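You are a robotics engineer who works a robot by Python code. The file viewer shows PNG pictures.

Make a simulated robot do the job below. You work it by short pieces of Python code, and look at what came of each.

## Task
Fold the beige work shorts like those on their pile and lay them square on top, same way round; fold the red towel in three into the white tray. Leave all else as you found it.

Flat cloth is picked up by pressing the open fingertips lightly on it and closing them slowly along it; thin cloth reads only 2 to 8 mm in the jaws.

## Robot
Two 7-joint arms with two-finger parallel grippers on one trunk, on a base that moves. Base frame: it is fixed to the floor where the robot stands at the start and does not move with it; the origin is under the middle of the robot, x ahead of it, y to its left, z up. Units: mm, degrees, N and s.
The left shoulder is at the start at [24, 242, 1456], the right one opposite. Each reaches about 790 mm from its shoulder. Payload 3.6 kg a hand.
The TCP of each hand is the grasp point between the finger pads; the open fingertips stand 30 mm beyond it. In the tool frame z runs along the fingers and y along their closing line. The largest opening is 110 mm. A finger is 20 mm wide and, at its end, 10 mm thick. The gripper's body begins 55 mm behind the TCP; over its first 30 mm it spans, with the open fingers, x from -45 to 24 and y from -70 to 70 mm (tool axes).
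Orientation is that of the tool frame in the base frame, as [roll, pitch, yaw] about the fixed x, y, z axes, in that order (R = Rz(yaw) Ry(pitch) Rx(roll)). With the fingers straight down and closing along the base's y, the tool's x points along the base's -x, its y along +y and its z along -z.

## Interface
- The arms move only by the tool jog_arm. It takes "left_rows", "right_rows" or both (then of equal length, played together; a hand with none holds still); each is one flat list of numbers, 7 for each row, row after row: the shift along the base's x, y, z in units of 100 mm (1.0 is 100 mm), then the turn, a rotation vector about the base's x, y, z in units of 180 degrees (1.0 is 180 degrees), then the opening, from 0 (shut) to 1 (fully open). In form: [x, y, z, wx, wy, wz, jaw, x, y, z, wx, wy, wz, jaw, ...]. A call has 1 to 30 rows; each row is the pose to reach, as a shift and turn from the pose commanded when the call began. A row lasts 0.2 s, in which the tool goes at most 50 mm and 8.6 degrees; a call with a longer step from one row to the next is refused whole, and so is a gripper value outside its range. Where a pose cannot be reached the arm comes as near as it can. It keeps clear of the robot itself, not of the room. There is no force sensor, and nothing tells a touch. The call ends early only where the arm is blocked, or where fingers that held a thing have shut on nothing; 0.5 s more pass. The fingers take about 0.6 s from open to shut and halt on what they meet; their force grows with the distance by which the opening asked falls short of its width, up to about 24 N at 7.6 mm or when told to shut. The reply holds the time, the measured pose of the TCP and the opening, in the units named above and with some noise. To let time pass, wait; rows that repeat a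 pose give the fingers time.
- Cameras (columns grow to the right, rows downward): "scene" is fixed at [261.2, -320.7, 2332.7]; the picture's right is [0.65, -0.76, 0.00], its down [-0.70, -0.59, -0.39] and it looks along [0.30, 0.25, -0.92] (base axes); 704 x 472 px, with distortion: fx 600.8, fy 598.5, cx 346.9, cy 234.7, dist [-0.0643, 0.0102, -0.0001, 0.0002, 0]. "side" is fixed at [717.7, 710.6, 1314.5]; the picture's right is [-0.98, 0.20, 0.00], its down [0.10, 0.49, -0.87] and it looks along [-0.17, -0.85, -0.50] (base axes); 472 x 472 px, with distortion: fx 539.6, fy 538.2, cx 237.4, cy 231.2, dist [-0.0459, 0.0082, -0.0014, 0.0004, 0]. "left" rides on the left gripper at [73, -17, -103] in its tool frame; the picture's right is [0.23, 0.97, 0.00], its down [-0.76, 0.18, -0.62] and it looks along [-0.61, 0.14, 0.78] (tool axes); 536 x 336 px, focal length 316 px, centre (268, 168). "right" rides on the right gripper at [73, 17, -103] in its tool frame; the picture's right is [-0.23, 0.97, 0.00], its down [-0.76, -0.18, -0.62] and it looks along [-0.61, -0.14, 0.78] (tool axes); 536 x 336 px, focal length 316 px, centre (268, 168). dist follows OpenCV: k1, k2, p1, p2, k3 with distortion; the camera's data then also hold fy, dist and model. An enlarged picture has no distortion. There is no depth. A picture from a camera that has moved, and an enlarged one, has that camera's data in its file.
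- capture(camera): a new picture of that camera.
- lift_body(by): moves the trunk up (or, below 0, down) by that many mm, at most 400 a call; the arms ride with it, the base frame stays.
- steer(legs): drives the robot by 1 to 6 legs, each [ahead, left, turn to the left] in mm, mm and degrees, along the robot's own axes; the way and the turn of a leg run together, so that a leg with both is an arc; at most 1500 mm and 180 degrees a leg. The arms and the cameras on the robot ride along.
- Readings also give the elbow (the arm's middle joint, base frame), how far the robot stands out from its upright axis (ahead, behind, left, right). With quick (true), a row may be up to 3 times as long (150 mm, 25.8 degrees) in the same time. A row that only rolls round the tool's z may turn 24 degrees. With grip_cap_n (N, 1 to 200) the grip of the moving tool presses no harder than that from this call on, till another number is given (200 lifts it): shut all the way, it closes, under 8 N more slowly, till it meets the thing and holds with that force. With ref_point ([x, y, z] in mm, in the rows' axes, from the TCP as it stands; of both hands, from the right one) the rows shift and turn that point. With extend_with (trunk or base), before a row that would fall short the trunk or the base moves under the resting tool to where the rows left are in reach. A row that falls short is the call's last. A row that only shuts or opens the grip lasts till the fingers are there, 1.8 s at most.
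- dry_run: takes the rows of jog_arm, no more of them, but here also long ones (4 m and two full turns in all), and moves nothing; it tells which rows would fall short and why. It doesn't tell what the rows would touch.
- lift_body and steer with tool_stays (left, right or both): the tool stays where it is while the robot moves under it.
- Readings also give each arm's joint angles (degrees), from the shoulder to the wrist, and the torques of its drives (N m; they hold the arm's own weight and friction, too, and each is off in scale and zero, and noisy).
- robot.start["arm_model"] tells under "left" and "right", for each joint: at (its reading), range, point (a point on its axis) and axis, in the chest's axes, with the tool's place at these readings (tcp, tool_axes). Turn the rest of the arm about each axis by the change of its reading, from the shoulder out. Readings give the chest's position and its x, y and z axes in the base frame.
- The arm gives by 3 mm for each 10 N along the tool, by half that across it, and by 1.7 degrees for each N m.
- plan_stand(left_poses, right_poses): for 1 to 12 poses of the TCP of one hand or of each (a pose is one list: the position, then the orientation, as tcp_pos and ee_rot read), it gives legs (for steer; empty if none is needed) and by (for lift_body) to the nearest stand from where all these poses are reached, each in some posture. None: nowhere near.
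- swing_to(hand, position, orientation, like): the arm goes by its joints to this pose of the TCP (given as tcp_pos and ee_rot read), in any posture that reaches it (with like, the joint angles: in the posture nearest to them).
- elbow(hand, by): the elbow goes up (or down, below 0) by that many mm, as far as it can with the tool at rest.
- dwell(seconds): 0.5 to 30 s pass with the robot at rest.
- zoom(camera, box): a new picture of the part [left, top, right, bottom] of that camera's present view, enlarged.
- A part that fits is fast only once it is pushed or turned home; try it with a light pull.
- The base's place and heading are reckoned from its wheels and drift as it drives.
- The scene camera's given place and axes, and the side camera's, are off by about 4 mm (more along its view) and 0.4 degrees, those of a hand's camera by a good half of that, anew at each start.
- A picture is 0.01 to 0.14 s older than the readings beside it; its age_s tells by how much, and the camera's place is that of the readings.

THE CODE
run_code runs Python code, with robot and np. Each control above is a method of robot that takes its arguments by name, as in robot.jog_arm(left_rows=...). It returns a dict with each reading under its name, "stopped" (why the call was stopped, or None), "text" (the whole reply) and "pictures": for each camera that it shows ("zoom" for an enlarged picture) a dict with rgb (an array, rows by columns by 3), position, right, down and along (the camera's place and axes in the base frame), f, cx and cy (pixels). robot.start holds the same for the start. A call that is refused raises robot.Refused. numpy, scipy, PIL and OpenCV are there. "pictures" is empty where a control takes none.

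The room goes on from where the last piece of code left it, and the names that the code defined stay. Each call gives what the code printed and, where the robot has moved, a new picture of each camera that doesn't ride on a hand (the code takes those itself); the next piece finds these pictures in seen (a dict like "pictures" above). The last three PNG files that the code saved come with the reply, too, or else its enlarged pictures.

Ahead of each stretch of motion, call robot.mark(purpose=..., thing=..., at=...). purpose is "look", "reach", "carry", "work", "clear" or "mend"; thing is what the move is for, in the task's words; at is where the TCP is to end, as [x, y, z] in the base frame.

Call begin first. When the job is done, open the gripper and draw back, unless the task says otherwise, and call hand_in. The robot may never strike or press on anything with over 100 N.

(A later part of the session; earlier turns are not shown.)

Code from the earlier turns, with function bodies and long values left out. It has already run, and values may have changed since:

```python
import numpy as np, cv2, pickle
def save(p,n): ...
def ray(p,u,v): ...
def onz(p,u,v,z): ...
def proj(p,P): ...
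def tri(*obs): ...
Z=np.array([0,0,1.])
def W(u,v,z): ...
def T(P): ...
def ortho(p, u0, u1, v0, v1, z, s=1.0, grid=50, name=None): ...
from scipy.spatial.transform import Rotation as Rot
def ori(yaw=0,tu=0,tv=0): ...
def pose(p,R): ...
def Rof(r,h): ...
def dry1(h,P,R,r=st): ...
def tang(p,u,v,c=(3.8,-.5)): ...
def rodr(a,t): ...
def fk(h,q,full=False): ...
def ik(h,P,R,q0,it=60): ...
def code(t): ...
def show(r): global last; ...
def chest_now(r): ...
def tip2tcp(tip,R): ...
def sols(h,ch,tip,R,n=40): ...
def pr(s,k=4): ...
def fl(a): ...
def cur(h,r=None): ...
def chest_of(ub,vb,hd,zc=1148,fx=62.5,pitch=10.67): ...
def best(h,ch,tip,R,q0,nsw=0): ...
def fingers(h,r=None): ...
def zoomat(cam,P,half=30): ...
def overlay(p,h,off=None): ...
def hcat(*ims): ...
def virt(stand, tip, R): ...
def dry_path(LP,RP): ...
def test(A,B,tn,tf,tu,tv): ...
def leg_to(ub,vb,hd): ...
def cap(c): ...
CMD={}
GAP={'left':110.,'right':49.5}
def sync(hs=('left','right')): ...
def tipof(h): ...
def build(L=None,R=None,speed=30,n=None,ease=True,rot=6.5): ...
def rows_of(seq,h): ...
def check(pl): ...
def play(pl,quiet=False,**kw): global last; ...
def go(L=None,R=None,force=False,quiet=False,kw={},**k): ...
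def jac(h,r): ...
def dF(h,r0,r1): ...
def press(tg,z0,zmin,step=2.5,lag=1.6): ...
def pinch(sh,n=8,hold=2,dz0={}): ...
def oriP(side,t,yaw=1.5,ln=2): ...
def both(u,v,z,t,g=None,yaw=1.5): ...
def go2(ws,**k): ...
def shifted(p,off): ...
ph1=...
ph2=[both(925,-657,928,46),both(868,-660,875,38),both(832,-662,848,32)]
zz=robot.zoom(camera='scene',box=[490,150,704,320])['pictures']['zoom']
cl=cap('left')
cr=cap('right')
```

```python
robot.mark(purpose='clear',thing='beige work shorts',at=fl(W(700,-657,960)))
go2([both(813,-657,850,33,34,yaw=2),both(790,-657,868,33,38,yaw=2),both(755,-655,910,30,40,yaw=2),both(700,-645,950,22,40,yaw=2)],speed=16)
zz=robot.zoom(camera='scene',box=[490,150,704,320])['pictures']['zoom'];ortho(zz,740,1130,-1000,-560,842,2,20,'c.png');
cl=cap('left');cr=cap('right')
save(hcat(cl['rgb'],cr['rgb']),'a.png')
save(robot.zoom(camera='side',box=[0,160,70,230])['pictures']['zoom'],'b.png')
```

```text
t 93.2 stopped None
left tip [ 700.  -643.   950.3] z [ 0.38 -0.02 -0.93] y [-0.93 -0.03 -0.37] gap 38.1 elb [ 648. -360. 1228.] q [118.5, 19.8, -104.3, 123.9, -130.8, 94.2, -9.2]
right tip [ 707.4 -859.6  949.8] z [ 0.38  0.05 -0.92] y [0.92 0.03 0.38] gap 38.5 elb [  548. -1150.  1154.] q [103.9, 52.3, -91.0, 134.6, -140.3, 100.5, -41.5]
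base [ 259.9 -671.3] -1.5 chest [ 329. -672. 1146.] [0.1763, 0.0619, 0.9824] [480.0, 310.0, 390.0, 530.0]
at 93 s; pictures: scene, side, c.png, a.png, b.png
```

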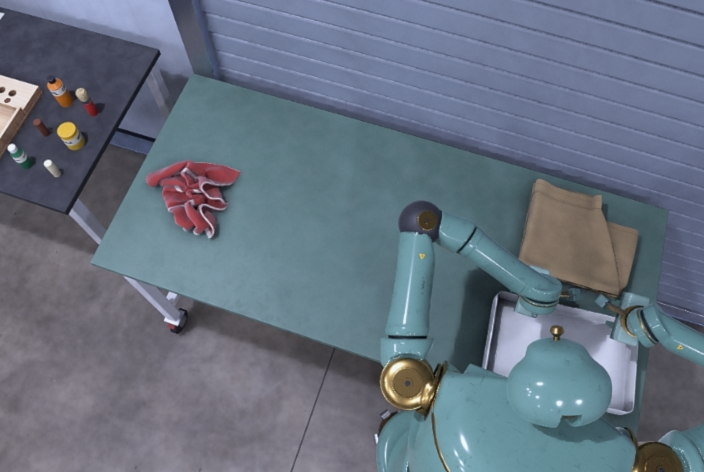

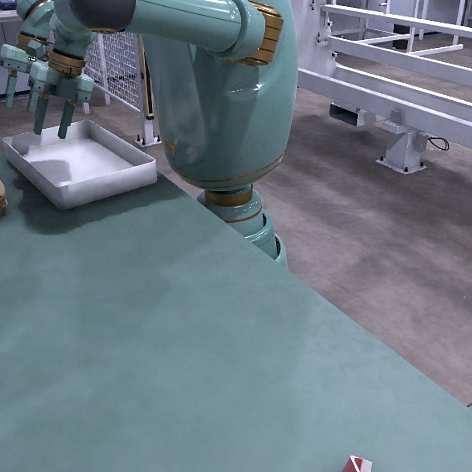

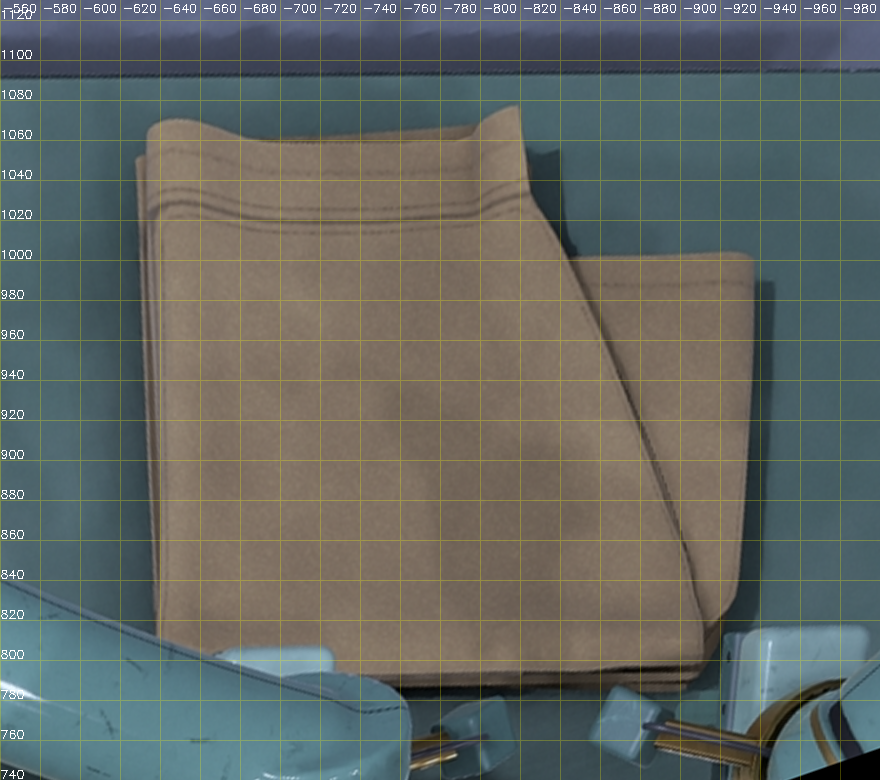

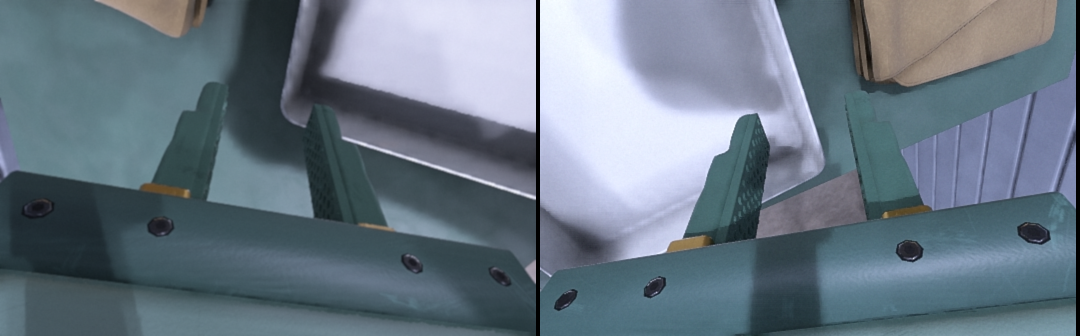

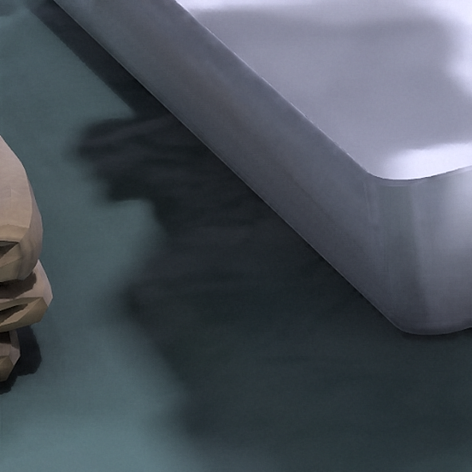

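```python
ztow=robot.zoom(camera='scene',box=[165,155,255,245])['pictures']['zoom'];save(ztow,'b.png')
zts=robot.zoom(camera='side',box=[320,422,400,472])['pictures']['zoom']
robot.mark(purpose='reach',thing='red towel',at=fl(W(612,185,835)))
lg=leg_to(258,95,10);print(lg)
r=robot.steer(legs=[lg]);show(r);sync()
cl=cap('left');cr=cap('right')
save(hcat(cl['rgb'],cr['rgb'],zts['rgb']),'a.png')
save(hcat(overlay(zoomat('side',fingers('left').mean((0,1)),50),'left'),overlay(zoomat('side',fingers('right').mean((0,1)),45),'right')),'c.png')
```

```text
[55.0, 765.6, 11.5]
t 97.7 stopped None
left tip [681.8 202.7 950.2] z [ 0.37  0.06 -0.93] y [-0.9  -0.22 -0.37] gap 38.1 elb [ 573.  469. 1228.] q [118.5, 19.7, -104.3, 123.8, -130.8, 94.2, -9.1]
right tip [733.8  -6.9 950.1] z [ 0.36  0.12 -0.92] y [0.9  0.22 0.38] gap 38.5 elb [ 636. -323. 1154.] q [103.9, 52.2, -91.0, 134.4, -140.1, 100.5, -41.7]
base [257.   88.3] 10.2 chest [ 324.   99. 1146.] [0.1597, 0.0969, 0.9824] [480.0, 300.0, 390.0, 530.0]
at 98 s; pictures: scene, side, b.png, a.png, c.png
```

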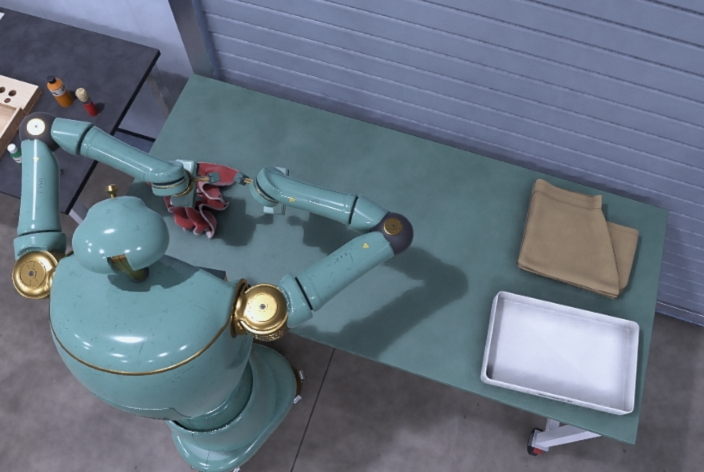

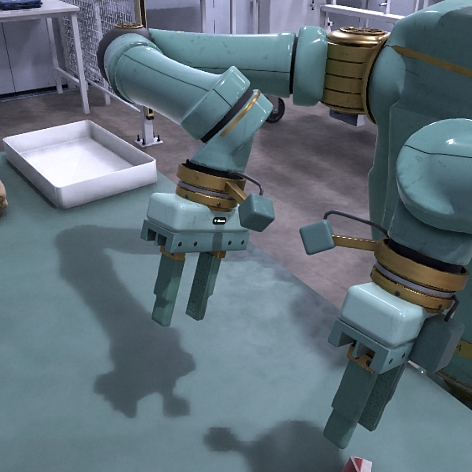

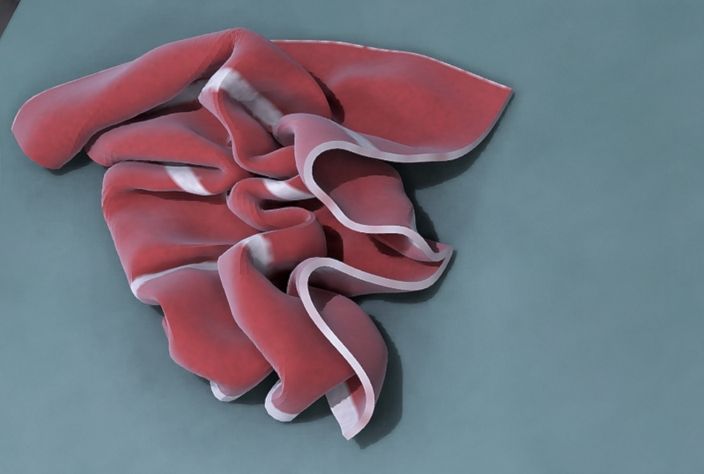

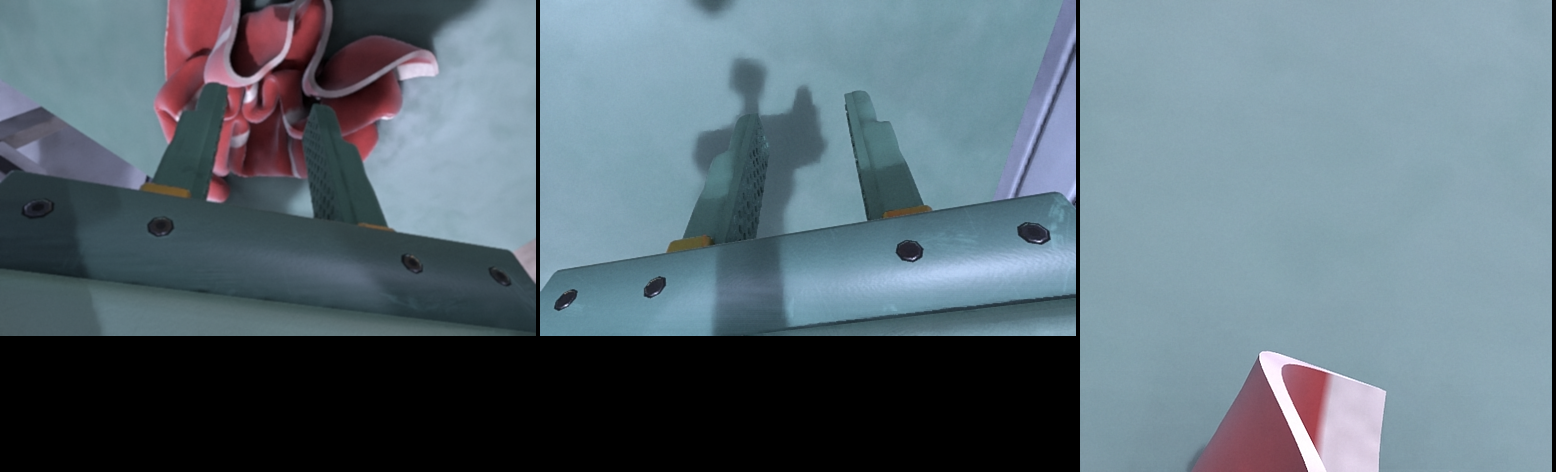

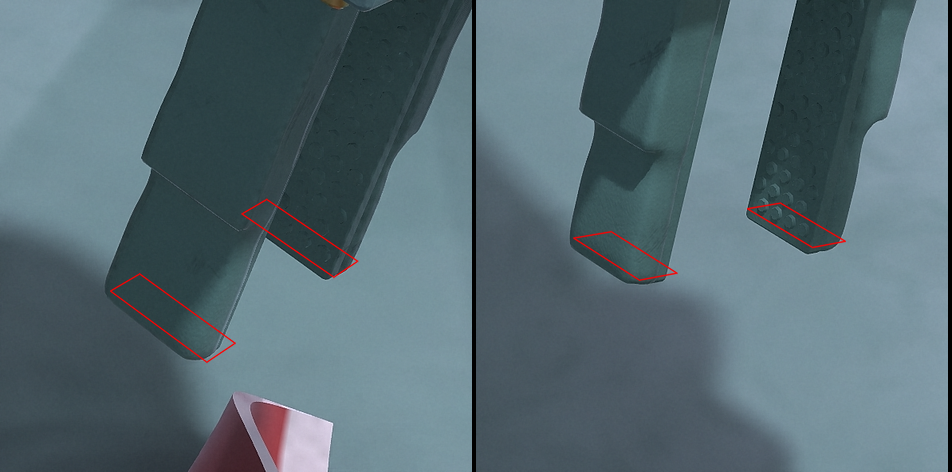

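```python
zl=robot.zoom(camera='left',box=[290,0,470,130])['pictures']['zoom'];save(zl,'a.png')
X,e=tri((ztow,348,440),(zts,306,391));print('C2 cam',T(X).round(1),e)
X,e=tri((ztow,348,440),(cl,438,73));print('C2 scene+left',T(X).round(1),e)
X,e=tri((zts,306,391),(cl,438,73));print('C2 side+left',T(X).round(1),e)
for a,b in [((312,265),(318,92)),((312,160),(238,80)),((372,400),(430,52)),((328,395),(400,78))]:
    X,e=tri((ztow,*a),(cl,*b));print(T(X).round(1),e)
print('C1',T(onz(ztow,512,89,805)).round(1))
save(hcat(ortho(ztow,570,870,130,400,815,2.5,20),ortho(cl,570,870,130,400,815,2.5,20)),'b.png')
```

```text
C2 cam [602.3 171.9 816.8] [np.float64(1.4), np.float64(1.4)]
C2 scene+left [603.9 172.  811.6] [np.float64(3.0), np.float64(3.0)]
C2 side+left [604.5 169.6 815.9] [np.float64(1.9), np.float64(1.9)]
[671.5 214.2 862.5] [np.float64(0.5), np.float64(0.5)]
[728.2 241.1 862.3] [np.float64(0.4), np.float64(0.4)]
[622.1 160.9 834.1] [np.float64(3.3), np.float64(3.3)]
[623.6 190.6 813.5] [np.float64(4.3), np.float64(4.3)]
C1 [828.5 179.  805. ]
at 98 s; pictures: a.png, b.png
```

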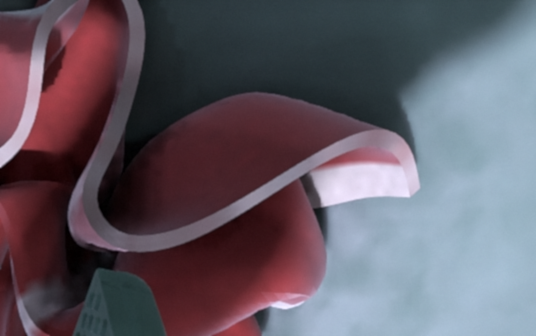

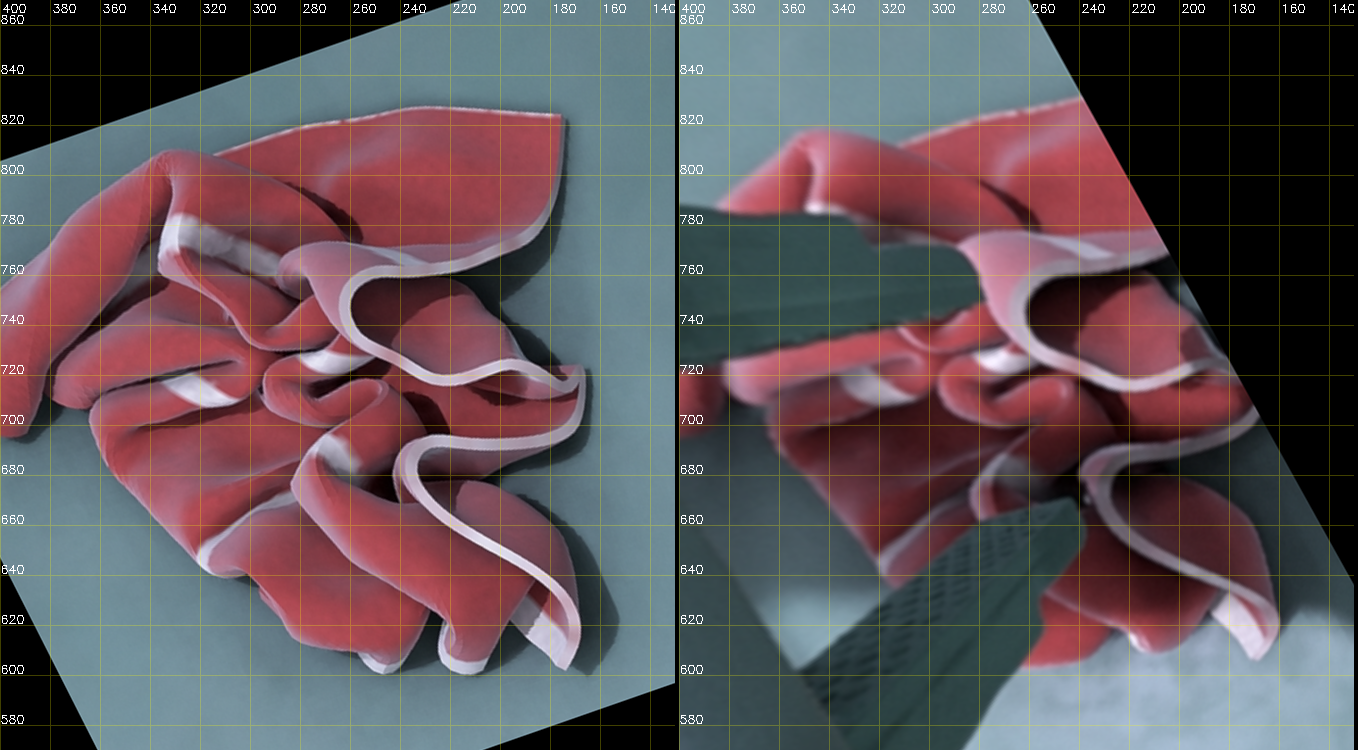

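```python
def poly(pts,n=200):
    pts=np.array(pts,float);s=np.r_[0,np.cumsum(np.linalg.norm(np.diff(pts,axis=0),axis=1))];t=np.linspace(0,s[-1],n)
    return np.c_[np.interp(t,s,pts[:,0]),np.interp(t,s,pts[:,1])]
B_=poly([(88,205),(105,235),(135,243),(190,228),(250,198),(310,163),(350,143),(380,137),(402,152),(414,188)])
zt_=shifted(ztow,(4,-3,0))
for a in [(305,280),(312,305),(325,325),(345,352),(362,380),(371,402),(366,420),(350,437)]:
    res=[tri((zt_,*a),(zl,*b)) for b in B_];es=np.array([r_[1][0] for r_ in res]);zs_=np.array([r_[0][2] for r_ in res])
    es[(zs_<800)|(zs_>880)]=99;i=es.argmin();print(a,B_[i].round(),T(res[i][0]).round(),es[i])
for a,b in [((340,365),(325,250)),((292,420),(285,305)),((385,350),(255,95))]:
    X,e=tri((zt_,*a),(zl,*b));print('other',T(X).round(),e)
```

```text
(305, 280) [101. 228.] [676. 222. 836.] 0.0
(312, 305) [172. 233.] [657. 205. 854.] 0.0
(325, 325) [217. 215.] [650. 196. 851.] 0.0
(345, 352) [275. 183.] [642. 182. 843.] 0.1
(362, 380) [326. 155.] [635. 172. 831.] 0.0
(371, 402) [355. 142.] [629. 167. 818.] 0.0
(366, 420) [404. 158.] [617. 163. 824.] 0.1
(350, 437) [414. 188.] [607. 169. 817.] 0.4
other [626. 178. 867.] [np.float64(5.4), np.float64(5.4)]
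other [611. 216. 800.] [np.float64(6.4), np.float64(6.4)]
other [660. 172. 817.] [np.float64(0.8), np.float64(0.8)]
at 98 s; pictures: none, as the robot has not moved
```

```python
def oriT(yaw,t):
    # closing axis = V turned by yaw; tips tilted by t toward the direction u turned by (yaw mod 180)
    y=(yaw+90)%180-90
    return Rot.from_rotvec(Z*np.radians(y))*ori(yaw-y,t,0)
L=[((645,185,935),ori(150,16,3),36),((612,163,885),oriT(200,14),34)]
R=[((800,90,930),ori(-40,12,3),42),((815,196,860),ori(0,0,0),44)]
robot.mark(purpose='reach',thing='red towel',at=fl(W(625,168,845)))
go(L,R)
cl=cap('left');cr=cap('right')
save(hcat(cl['rgb'],cr['rgb']),'a.png')
zts2=robot.zoom(camera='side',box=[300,372,420,472])['pictures']['zoom'];save(overlay(zts2,'left'),'b.png')
```

```text
t 102.6 stopped None
left tip [612.3 163.8 884.5] z [ 0.23  0.08 -0.97] y [ 0.34 -0.94 -0.  ] gap 35.1 elb [ 598.  432. 1115.] q [96.1, 12.3, -95.4, 125.2, -148.3, 117.0, 83.6]
right tip [815.9 196.7 860.3] z [-0.  0. -1.] y [0. 1. 0.] gap 44.4 elb [ 689.  -59. 1135.] q [100.6, 1.2, -103.2, 61.3, -111.6, 93.5, -138.3]
base [257.   87.9] 10.2 chest [ 325.   99. 1146.] [0.1599, 0.0968, 0.9824] [620.0, 300.0, 350.0, 300.0]
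at 103 s; pictures: scene, side, a.png, b.png
```

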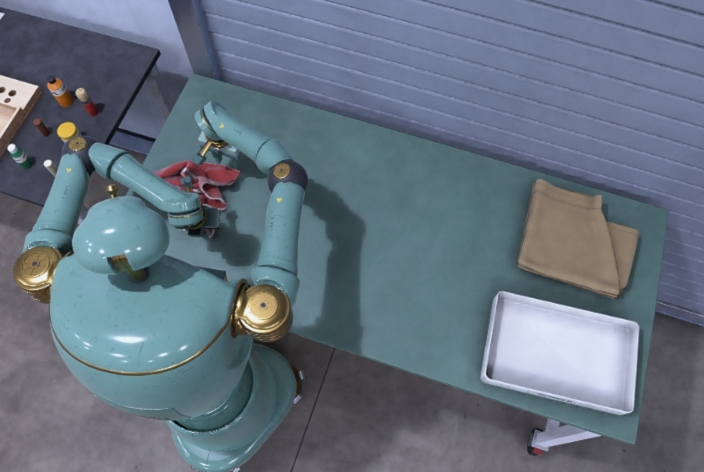

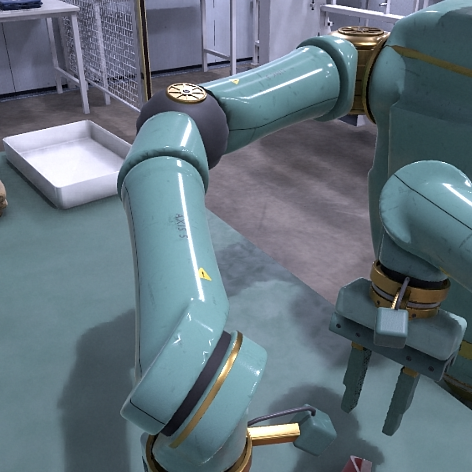

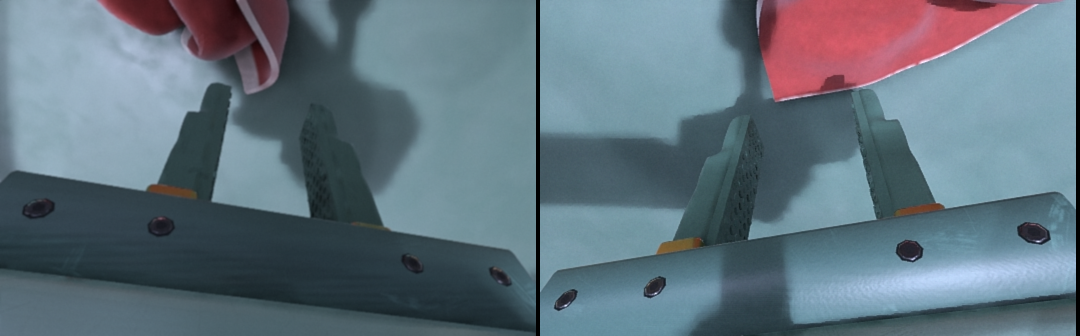

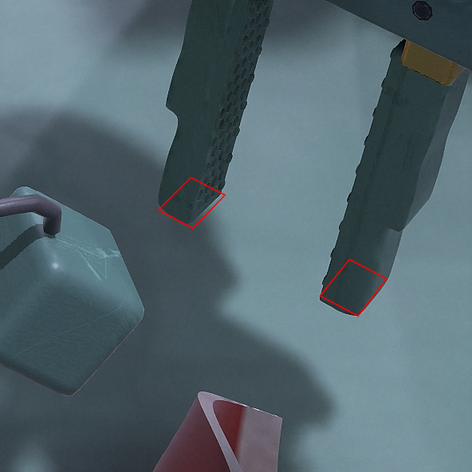

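```python
zl2=robot.zoom(camera='left',box=[170,0,350,113])['pictures']['zoom'];save(zl2,'a.png')
X,e=tri((cl,246,92),(zl,414,190));print('corner',T(X).round(1),e)
for a in [(241,2),(250,14),(259,27),(266,40),(272,55),(275,70),(270,83),(260,89)]:
    res=[tri((cl,*a),(zl,*b)) for b in B_];es=np.array([r_[1][0] for r_ in res]);zs_=np.array([r_[0][2] for r_ in res])
    es[(zs_<800)|(zs_>880)]=99;i=es.argmin();print(a,B_[i].round(),T(res[i][0]).round(),es[i])
X,e=tri((cl,236,55),(zl,315,205));print('short edge',T(X).round(1),e)
for z in (803,808): print('C1',T(onz(cr,236,100,z)).round(1),T(onz(cr,218,30,z)).round(1),T(onz(cr,320,88,z)).round(1))
X,e=tri((cr,236,100),(zt_,512,89));print('C1',T(X).round(1),e)
```

```text
corner [602.6 171.8 799.6] [np.float64(0.6), np.float64(0.6)]
(241, 2) [215. 216.] [649. 203. 827.] 0.0
(250, 14) [235. 206.] [647. 195. 835.] 0.1
(259, 27) [259. 193.] [644. 188. 838.] 0.0
(266, 40) [287. 176.] [640. 181. 836.] 0.0
(272, 55) [324. 156.] [635. 173. 829.] 0.0
(275, 70) [363. 140.] [628. 165. 822.] 0.1
(270, 83) [395. 147.] [619. 163. 817.] 0.1
(260, 89) [408. 171.] [611. 166. 815.] 0.0
short edge [621.8 190.9 798.6] [np.float64(1.8), np.float64(1.8)]
C1 [829.8 171.6 803. ] [785.5 174.3 803. ] [834.3 226.5 803. ]
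C1 [827.5 172.7 808. ] [784.4 175.4 808. ] [831.9 226.2 808. ]
C1 [827.7 173.3 811.5] [np.float64(1.7), np.float64(1.7)]
at 103 s; pictures: a.png
```

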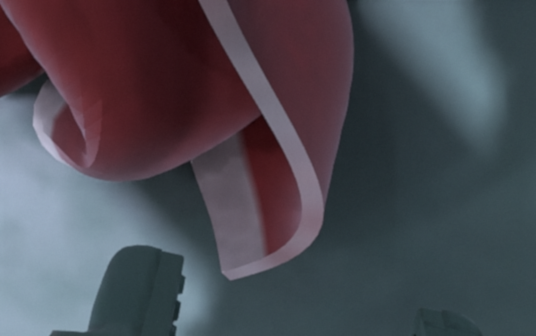

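```python
go([((617,165,845),oriT(186,8),30),((618,165,812),oriT(185,8),30)],[((812,202,835),ori(0,-2,0),39),((812,202,812),ori(0,-2,0),39)],speed=16,quiet=True)
cl=cap('left');cr=cap('right');save(hcat(cl['rgb'],cr['rgb']),'a.png')
press({'left':(618,165,1.4),'right':(812,202,.3)},805,796,step=2.5,lag=1.3)
cl=cap('left');cr=cap('right');save(hcat(cl['rgb'],cr['rgb']),'b.png')
```

```text
left cmd 805 meas 805.7 dF [ 0.  0. -0.]
right cmd 805 meas 806.1 dF [ 0.  0. -0.]
left cmd 802.5 meas 803.6 dF [-1.   1.1  5.1]
right cmd 802.5 meas 805.0 dF [-0.4 -0.5  3.4]
left cmd 800.0 meas 802.9 dF [-1.2  1.8 10.7]
at 107 s; pictures: scene, side, a.png, b.png
```

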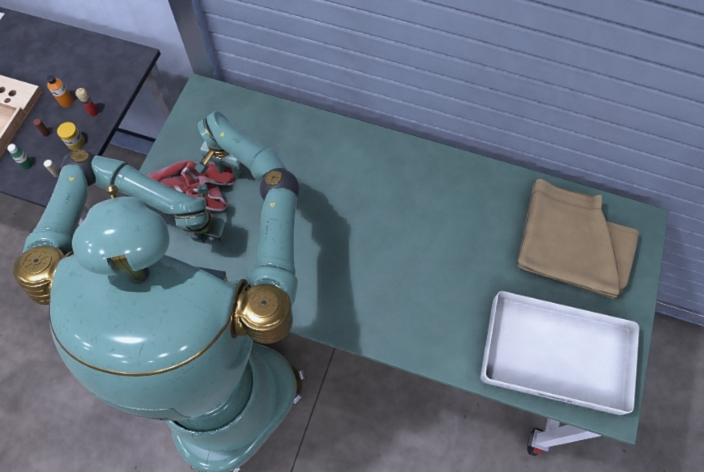

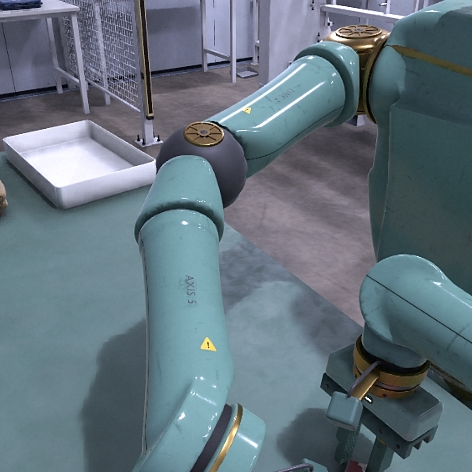

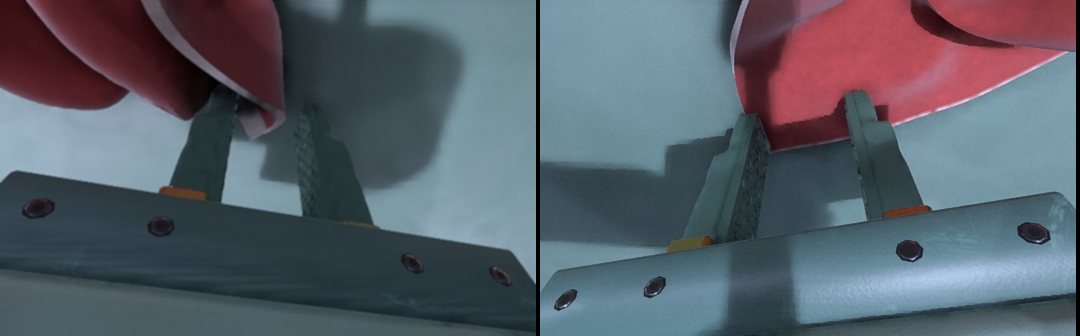

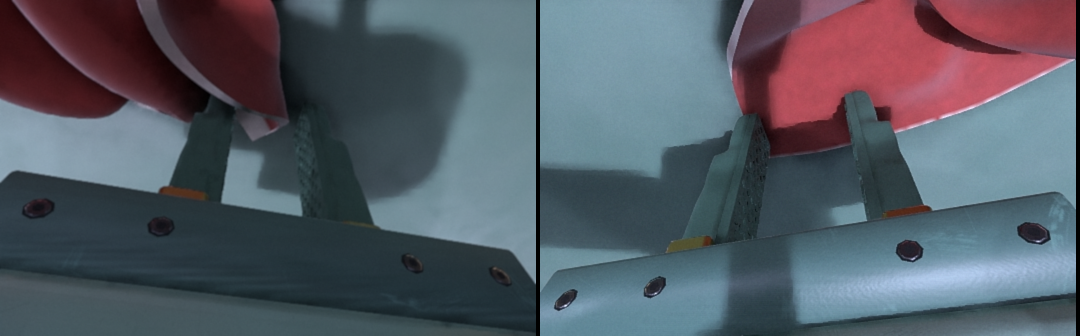

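```python
pinch({'left':(0,0,0),'right':(0,6,0)},n=7,dz0={'left':2,'right':-1})
cl=cap('left');cr=cap('right');save(hcat(cl['rgb'],cr['rgb']),'b.png')
```

```text
t 114.3 stopped None
left tip [618.1 165.3 804.3] z [ 0.14  0.01 -0.99] y [ 0.09 -1.   -0.  ] gap 3.0 elb [ 585.  448. 1065.] q [87.2, 15.7, -101.4, 118.4, -148.6, 102.3, 68.9]
right tip [813.1 207.7 805. ] z [-0.03  0.   -1.  ] y [0. 1. 0.] gap 6.7 elb [ 679.  -34. 1099.] q [94.0, -3.8, -104.7, 51.1, -111.0, 90.0, -141.3]
base [257.   87.9] 10.2 chest [ 324.   98. 1146.] [0.1593, 0.0962, 0.9825] [630.0, 300.0, 360.0, 300.0]
at 114 s; pictures: scene, side, b.png
```

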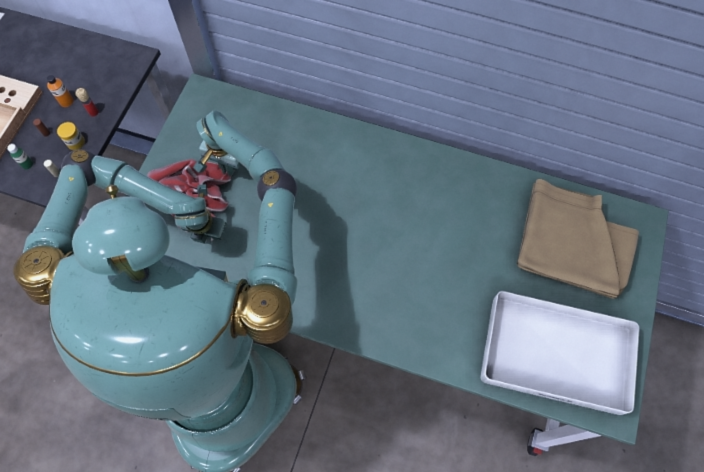

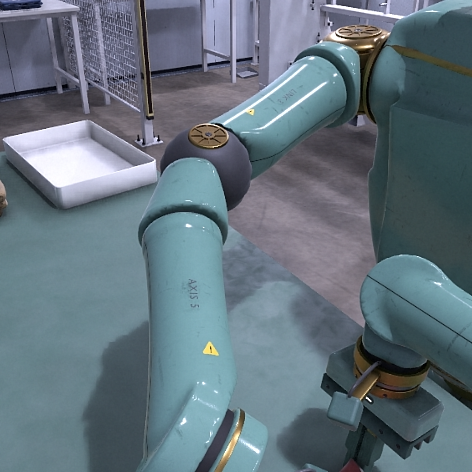

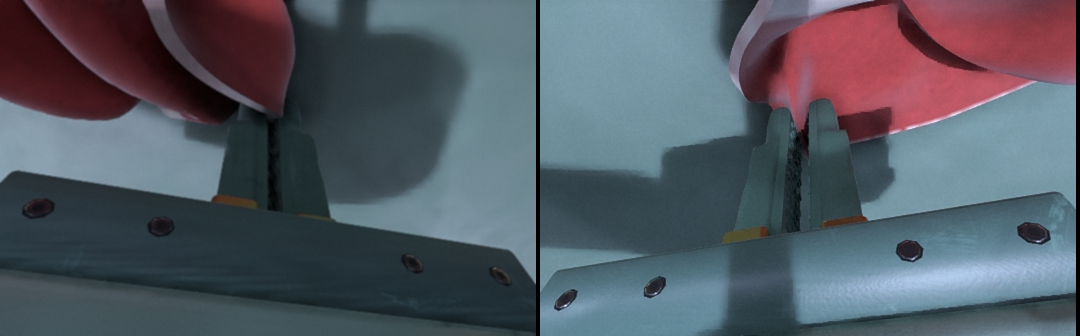

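```python
robot.mark(purpose='work',thing='red towel',at=fl(W(800,240,1150)))
go([((622,175,850),oriT(183,8),None),((632,195,900),ori(168,7,0),None)],[((812,190,850),ori(-3,0,0),None),((815,130,900),ori(-18,0,0),None)],speed=16)
cl=cap('left');cr=cap('right');save(hcat(cl['rgb'],cr['rgb']),'b.png')
save(zoomat('side',fingers('left').mean((0,1)),60),'a.png')
```

```text
t 116.9 stopped None
left tip [632.2 195.3 899.7] z [ 0.12  0.   -0.99] y [-0.2  -0.98 -0.03] gap 3.0 elb [ 579.  482. 1139.] q [100.5, 22.2, -94.7, 123.0, -132.5, 104.4, 46.5]
right tip [816.1 130.3 900.4] z [-0.01 -0.   -1.  ] y [ 0.31  0.95 -0.  ] gap 5.9 elb [ 698. -131. 1161.] q [105.2, 14.5, -101.2, 76.8, -112.9, 97.6, -120.3]
base [257.   87.9] 10.2 chest [ 324.   98. 1146.] [0.1597, 0.0965, 0.9824] [610.0, 300.0, 390.0, 360.0]
at 117 s; pictures: scene, side, b.png, a.png
```

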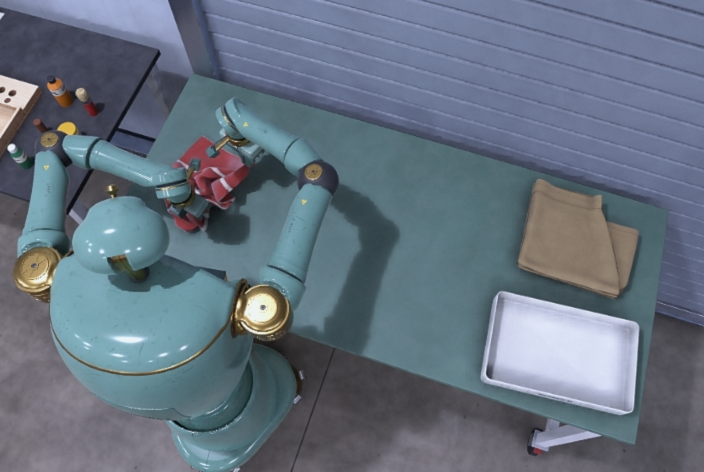

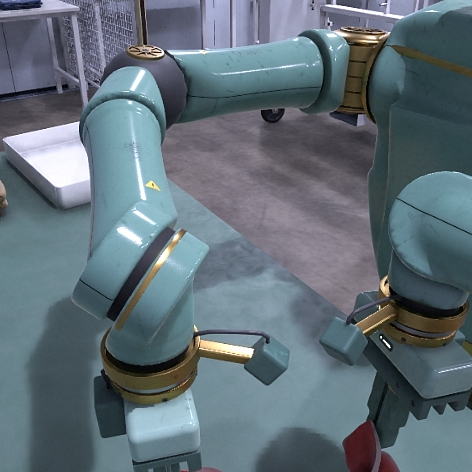

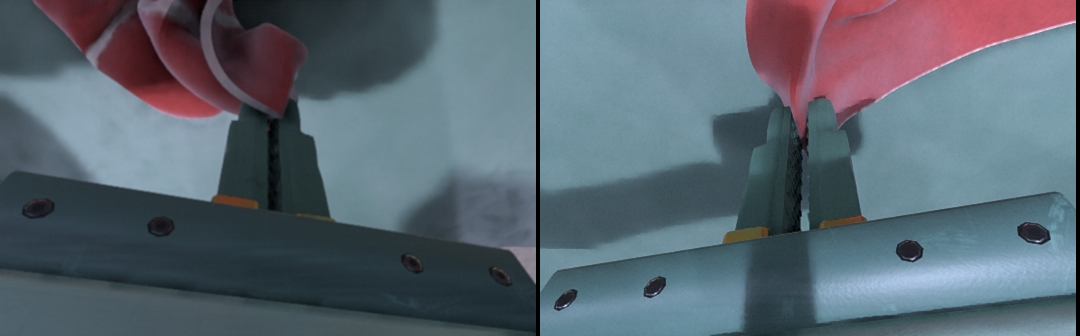

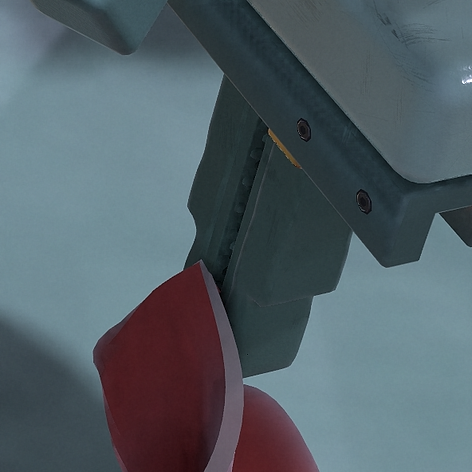

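```python
go([((665,230,1000),ori(135,6,0),None),((710,250,1100),ori(105,6,0),None),((740,250,1160),ori(90,8,0),None)],
   [((810,30,1000),ori(-48,2,0),None),((775,-75,1100),ori(-76,5,0),None),((740,-130,1160),ori(-90,8,0),None)],speed=22)
cl=cap('left');cr=cap('right');save(hcat(cl['rgb'],cr['rgb']),'b.png')
save(robot.zoom(camera='scene',box=[130,90,420,290])['pictures']['zoom'],'a.png')
```

```text
t 122.0 stopped None
left tip [ 740.3  250.3 1159.7] z [ 0.14  0.   -0.99] y [-0.99  0.   -0.14] gap 3.0 elb [ 529.  468. 1316.] q [136.4, 21.2, -96.1, 85.9, -103.0, 116.3, -74.3]
right tip [ 740.5 -129.3 1160.1] z [ 0.14 -0.   -0.99] y [ 0.99 -0.    0.14] gap 5.9 elb [ 569. -357. 1269.] q [143.9, 58.1, -98.7, 108.0, -116.0, 134.1, -78.2]
base [257.   87.9] 10.2 chest [ 325.   98. 1146.] [0.1599, 0.0964, 0.9824] [550.0, 300.0, 390.0, 560.0]
at 124 s; pictures: scene, side, b.png, a.png
```

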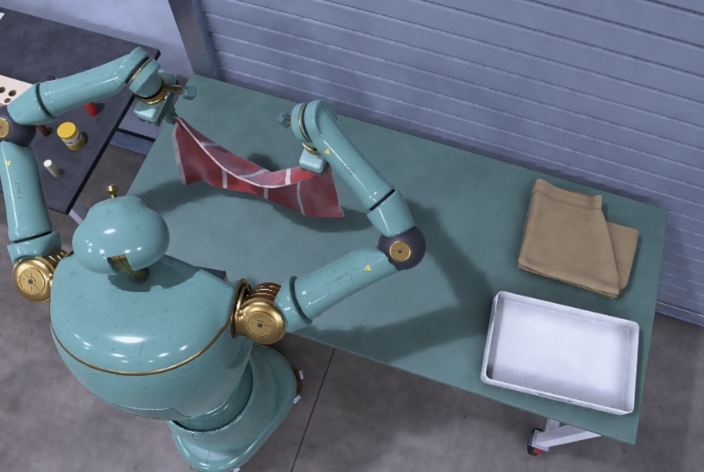

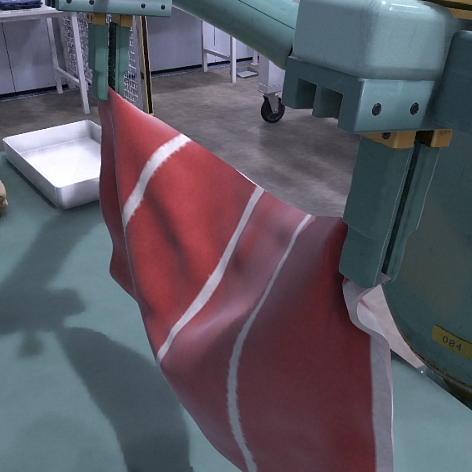

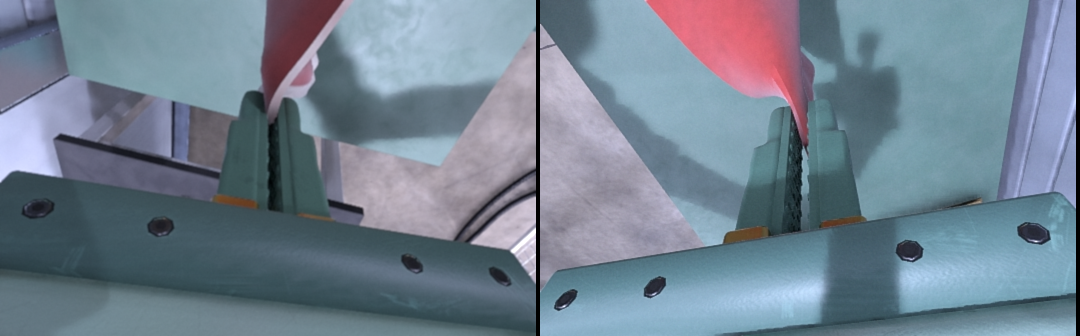

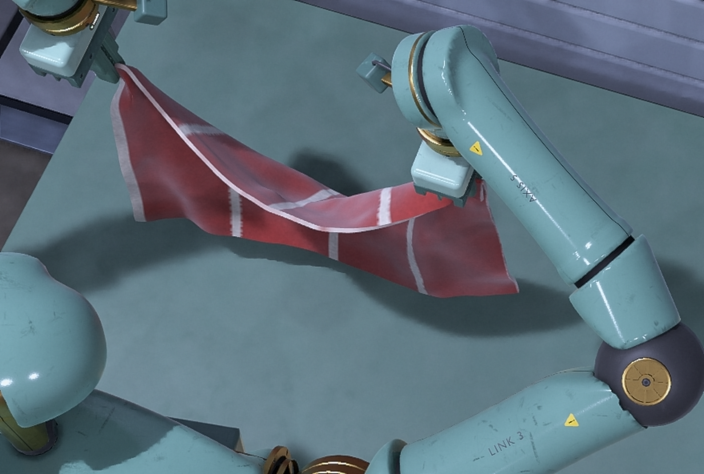

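```python
zz=robot.zoom(camera='scene',box=[130,90,420,290])['pictures']['zoom'];sdp=cap('side')
P=[]
for a,b in [((180,131),(310,216)),((272,208),(263,188)),((384,227),(190,139))]:
    X,e=tri((zz,*a),(sdp,*b));print('top',T(X).round(),e);P.append(T(X))
print(np.linalg.norm(np.diff(P,axis=0),axis=1),np.linalg.norm(P[0]-[740,250,1175]),np.linalg.norm(P[2]-[740,-130,1165]))
for a,b in [((333,259),(158,362)),((425,294),(137,303)),((518,292),(110,272))]:
    X,e=tri((zz,*a),(sdp,*b));print('bottom',T(X).round(),e)
for uv in [(138,220),(236,236),(333,259),(425,294),(518,292)]: print([T(onz(zz,*uv,z)).round()[:2] for z in (850,880)])
```

```text
top [ 711.  166. 1144.] [np.float64(2.0), np.float64(2.0)]
top [ 674.   58. 1113.] [np.float64(0.9), np.float64(0.9)]
top [ 685.  -57. 1125.] [np.float64(0.2), np.float64(0.2)]
[117.33533142 116.09345373] 94.68282059142537 100.03189666533602
bottom [748.  28. 917.] [np.float64(27.0), np.float64(27.0)]
bottom [734. -81. 918.] [np.float64(18.1), np.float64(18.1)]
bottom [ 752. -170.  922.] [np.float64(0.0), np.float64(0.0)]
[array([723., 301.]), array([711., 287.])]
[array([742., 182.]), array([730., 170.])]
[array([752.,  61.]), array([739.,  52.])]
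[array([745., -57.]), array([733., -64.])]
[array([ 783., -159.]), array([ 770., -164.])]
at 125 s; pictures: 337_zoom.png
```

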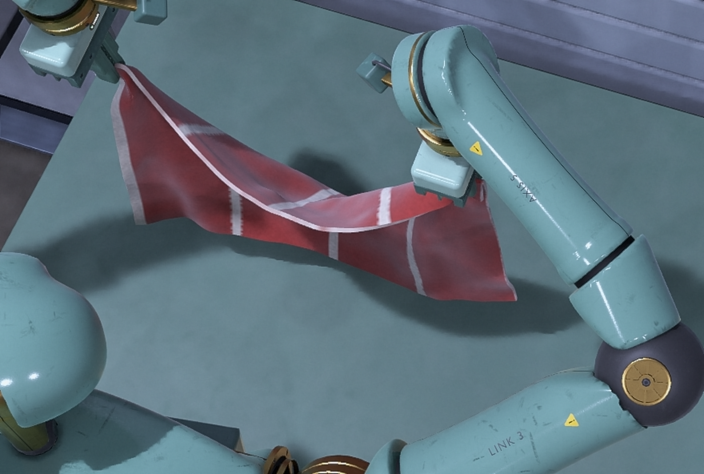

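```python
def sbs(u,vc,z,t,d,g=None):
    return ((u,vc+d/2,z),ori(90,t,0),g),((u,vc-d/2,z),ori(-90,t,0),g)
ph1=[sbs(850,60,1125,25,410),sbs(955,60,1080,42,424)]
ph2=[sbs(925,60,1048,40,424),sbs(855,60,1012,34,424),sbs(770,60,945,26,426),sbs(680,60,868,18,428),sbs(622,60,822,14,428)]
print(check(build([w[0] for w in ph1+ph2],[w[1] for w in ph1+ph2])))
go2(ph1,speed=20)
zz=robot.zoom(camera='scene',box=[170,50,460,250])['pictures']['zoom'];save(zz,'a.png')
cl=cap('left');cr=cap('right');save(hcat(cl['rgb'],cr['rgb']),'b.png')
```

```text
right hand would fall short: row 23, 24, 25, 26, 27 (row 23: joint 4 at its end (1 is at the shoulder); short by 18.0 mm and 1.0 degrees; the last pose is in reach with the trunk moved by 50.0 mm; with extend_with the robot looks for a place from which the rows are in reach)
t 129.0 stopped None
left tip [ 955.   272.2 1079.7] z [ 0.67  0.   -0.74] y [-0.74 -0.   -0.67] gap 3.0 elb [ 582.  453. 1223.] q [116.4, 16.5, -96.8, 71.5, -127.4, 75.0, -59.8]
right tip [ 955.9 -151.4 1080.2] z [ 0.67 -0.   -0.74] y [ 0.74 -0.    0.67] gap 5.9 elb [ 606. -353. 1196.] q [118.1, 58.9, -94.8, 98.9, -137.3, 85.6, -61.3]
base [257.   87.9] 10.2 chest [ 324.   98. 1146.] [0.1597, 0.0964, 0.9824] [730.0, 300.0, 370.0, 560.0]
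at 131 s; pictures: scene, side, a.png, b.png
```

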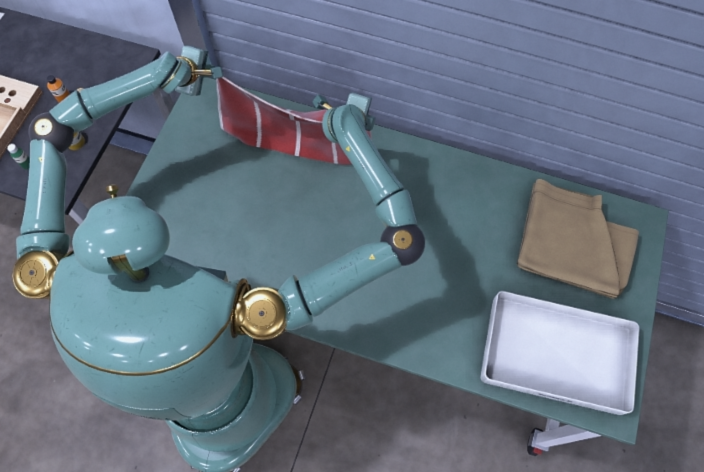

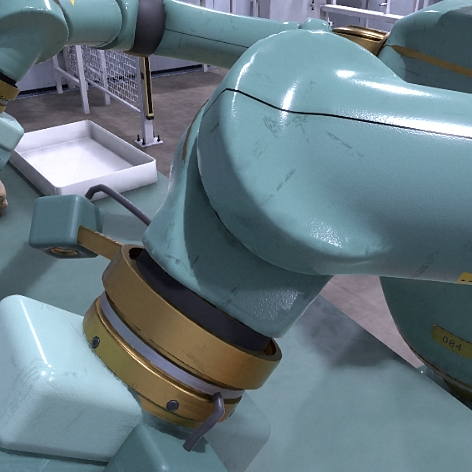

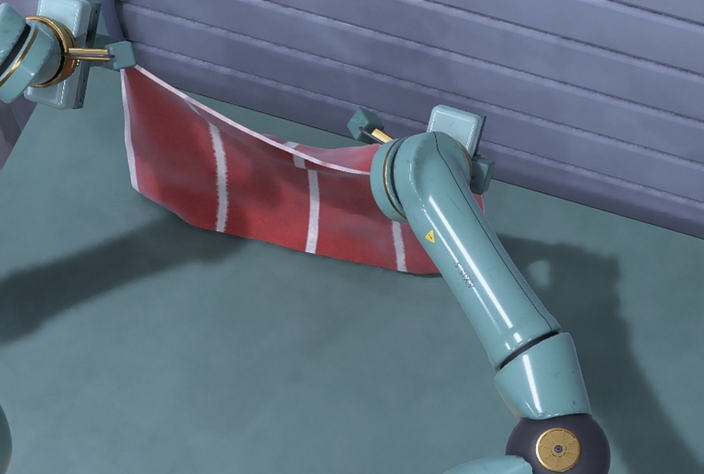

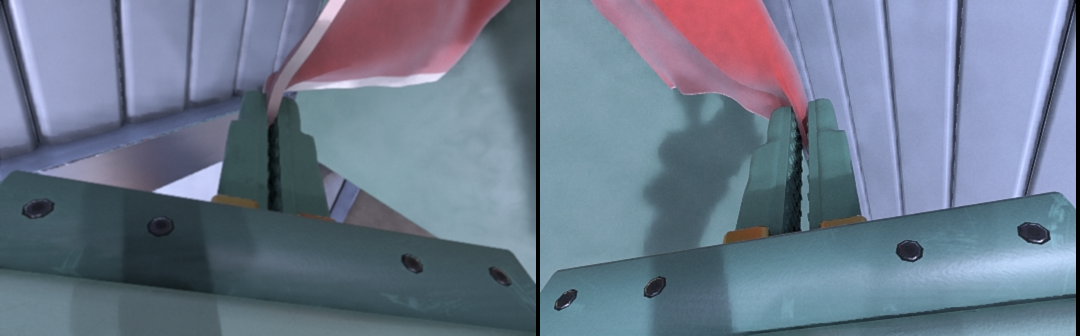

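```python
for uv in [(133,187),(220,232),(311,253),(402,271)]: print([T(onz(zz,*uv,z)).round()[:2] for z in (805,830)])
ph2=[sbs(910,60,1058,36,430),sbs(850,60,1028,27,432),sbs(775,60,962,15,434),sbs(690,60,885,6,436),sbs(628,60,835,1,436),sbs(620,60,816,0,436)]
go2(ph2,speed=22)
zz=robot.zoom(camera='scene',box=[170,110,430,300])['pictures']['zoom'];ortho(zz,540,960,-240,360,803,1.6,50,'a.png')
cl=cap('left');cr=cap('right');save(hcat(cl['rgb'],cr['rgb']),'b.png')
```

```text
[array([947., 293.]), array([934., 282.])]
[array([922., 162.]), array([909., 153.])]
[array([931.,  42.]), array([918.,  35.])]
[array([945., -74.]), array([931., -79.])]
t 135.9 stopped None
left tip [620.9 278.1 815.8] z [ 0. -0. -1.] y [-1.  0. -0.] gap 3.0 elb [ 540.  542. 1128.] q [99.7, 34.9, -110.6, 122.2, -127.8, 86.3, -35.8]
right tip [ 620.4 -157.4  816.3] z [ 0.  0. -1.] y [ 1. -0.  0.] gap 5.9 elb [ 522. -417. 1121.] q [92.4, 78.9, -108.1, 140.7, -138.1, 89.1, -41.1]
base [257.1  87.9] 10.2 chest [ 324.   98. 1146.] [0.1597, 0.0964, 0.9825] [440.0, 300.0, 470.0, 610.0]
at 136 s; pictures: scene, side, a.png, b.png
```

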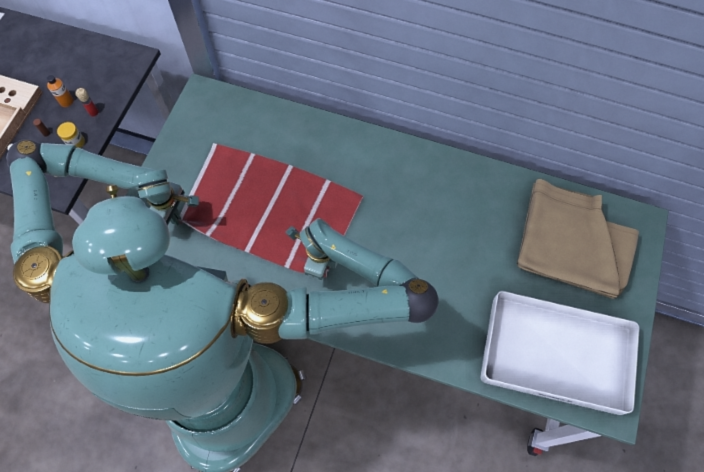

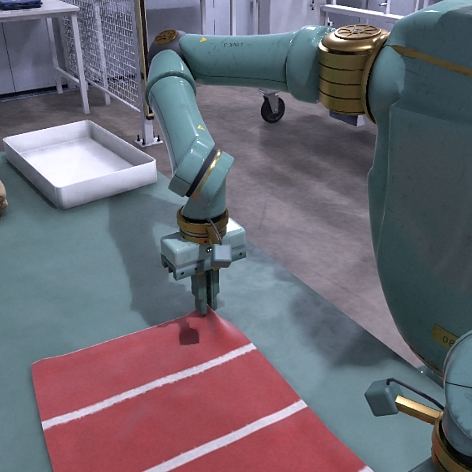

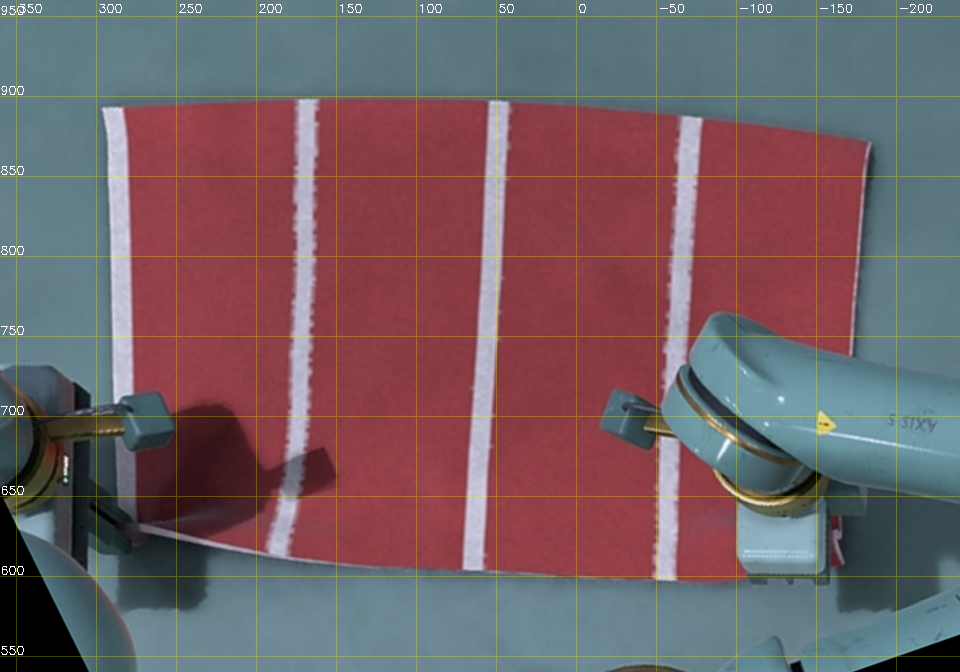

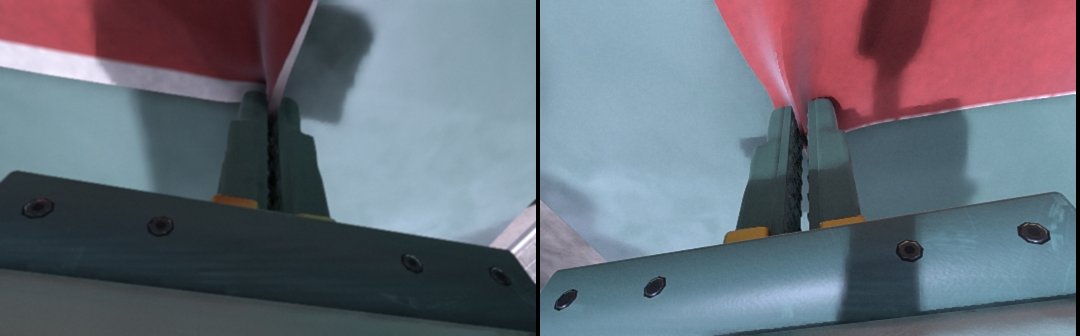

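```python
show(last);print({h:(tipof(h).round(1),GAP[h]) for h in CMD})
zz=robot.zoom(camera='scene',box=[170,110,430,300])['pictures']['zoom'];ortho(zz,540,960,-240,360,803,1.6,50,'a.png')
save(hcat(zoomat('side',fingers('right').mean((0,1)),45)['rgb'],robot.zoom(camera='left',box=[180,20,380,145])['pictures']['zoom']['rgb']),'b.png')
```

```text
t 135.9 stopped None
left tip [620.9 278.1 815.8] z [ 0. -0. -1.] y [-1.  0. -0.] gap 3.0 elb [ 540.  542. 1128.] q [99.7, 34.9, -110.6, 122.2, -127.8, 86.3, -35.8]
right tip [ 620.4 -157.4  816.3] z [ 0.  0. -1.] y [ 1. -0.  0.] gap 5.9 elb [ 522. -417. 1121.] q [92.4, 78.9, -108.1, 140.7, -138.1, 89.1, -41.1]
base [257.1  87.9] 10.2 chest [ 324.   98. 1146.] [0.1597, 0.0964, 0.9825] [440.0, 300.0, 470.0, 610.0]
{'left': (array([620., 278., 816.]), np.float64(0.0)), 'right': (array([ 620., -158.,  816.]), np.float64(0.0))}
at 136 s; pictures: a.png, b.png
```

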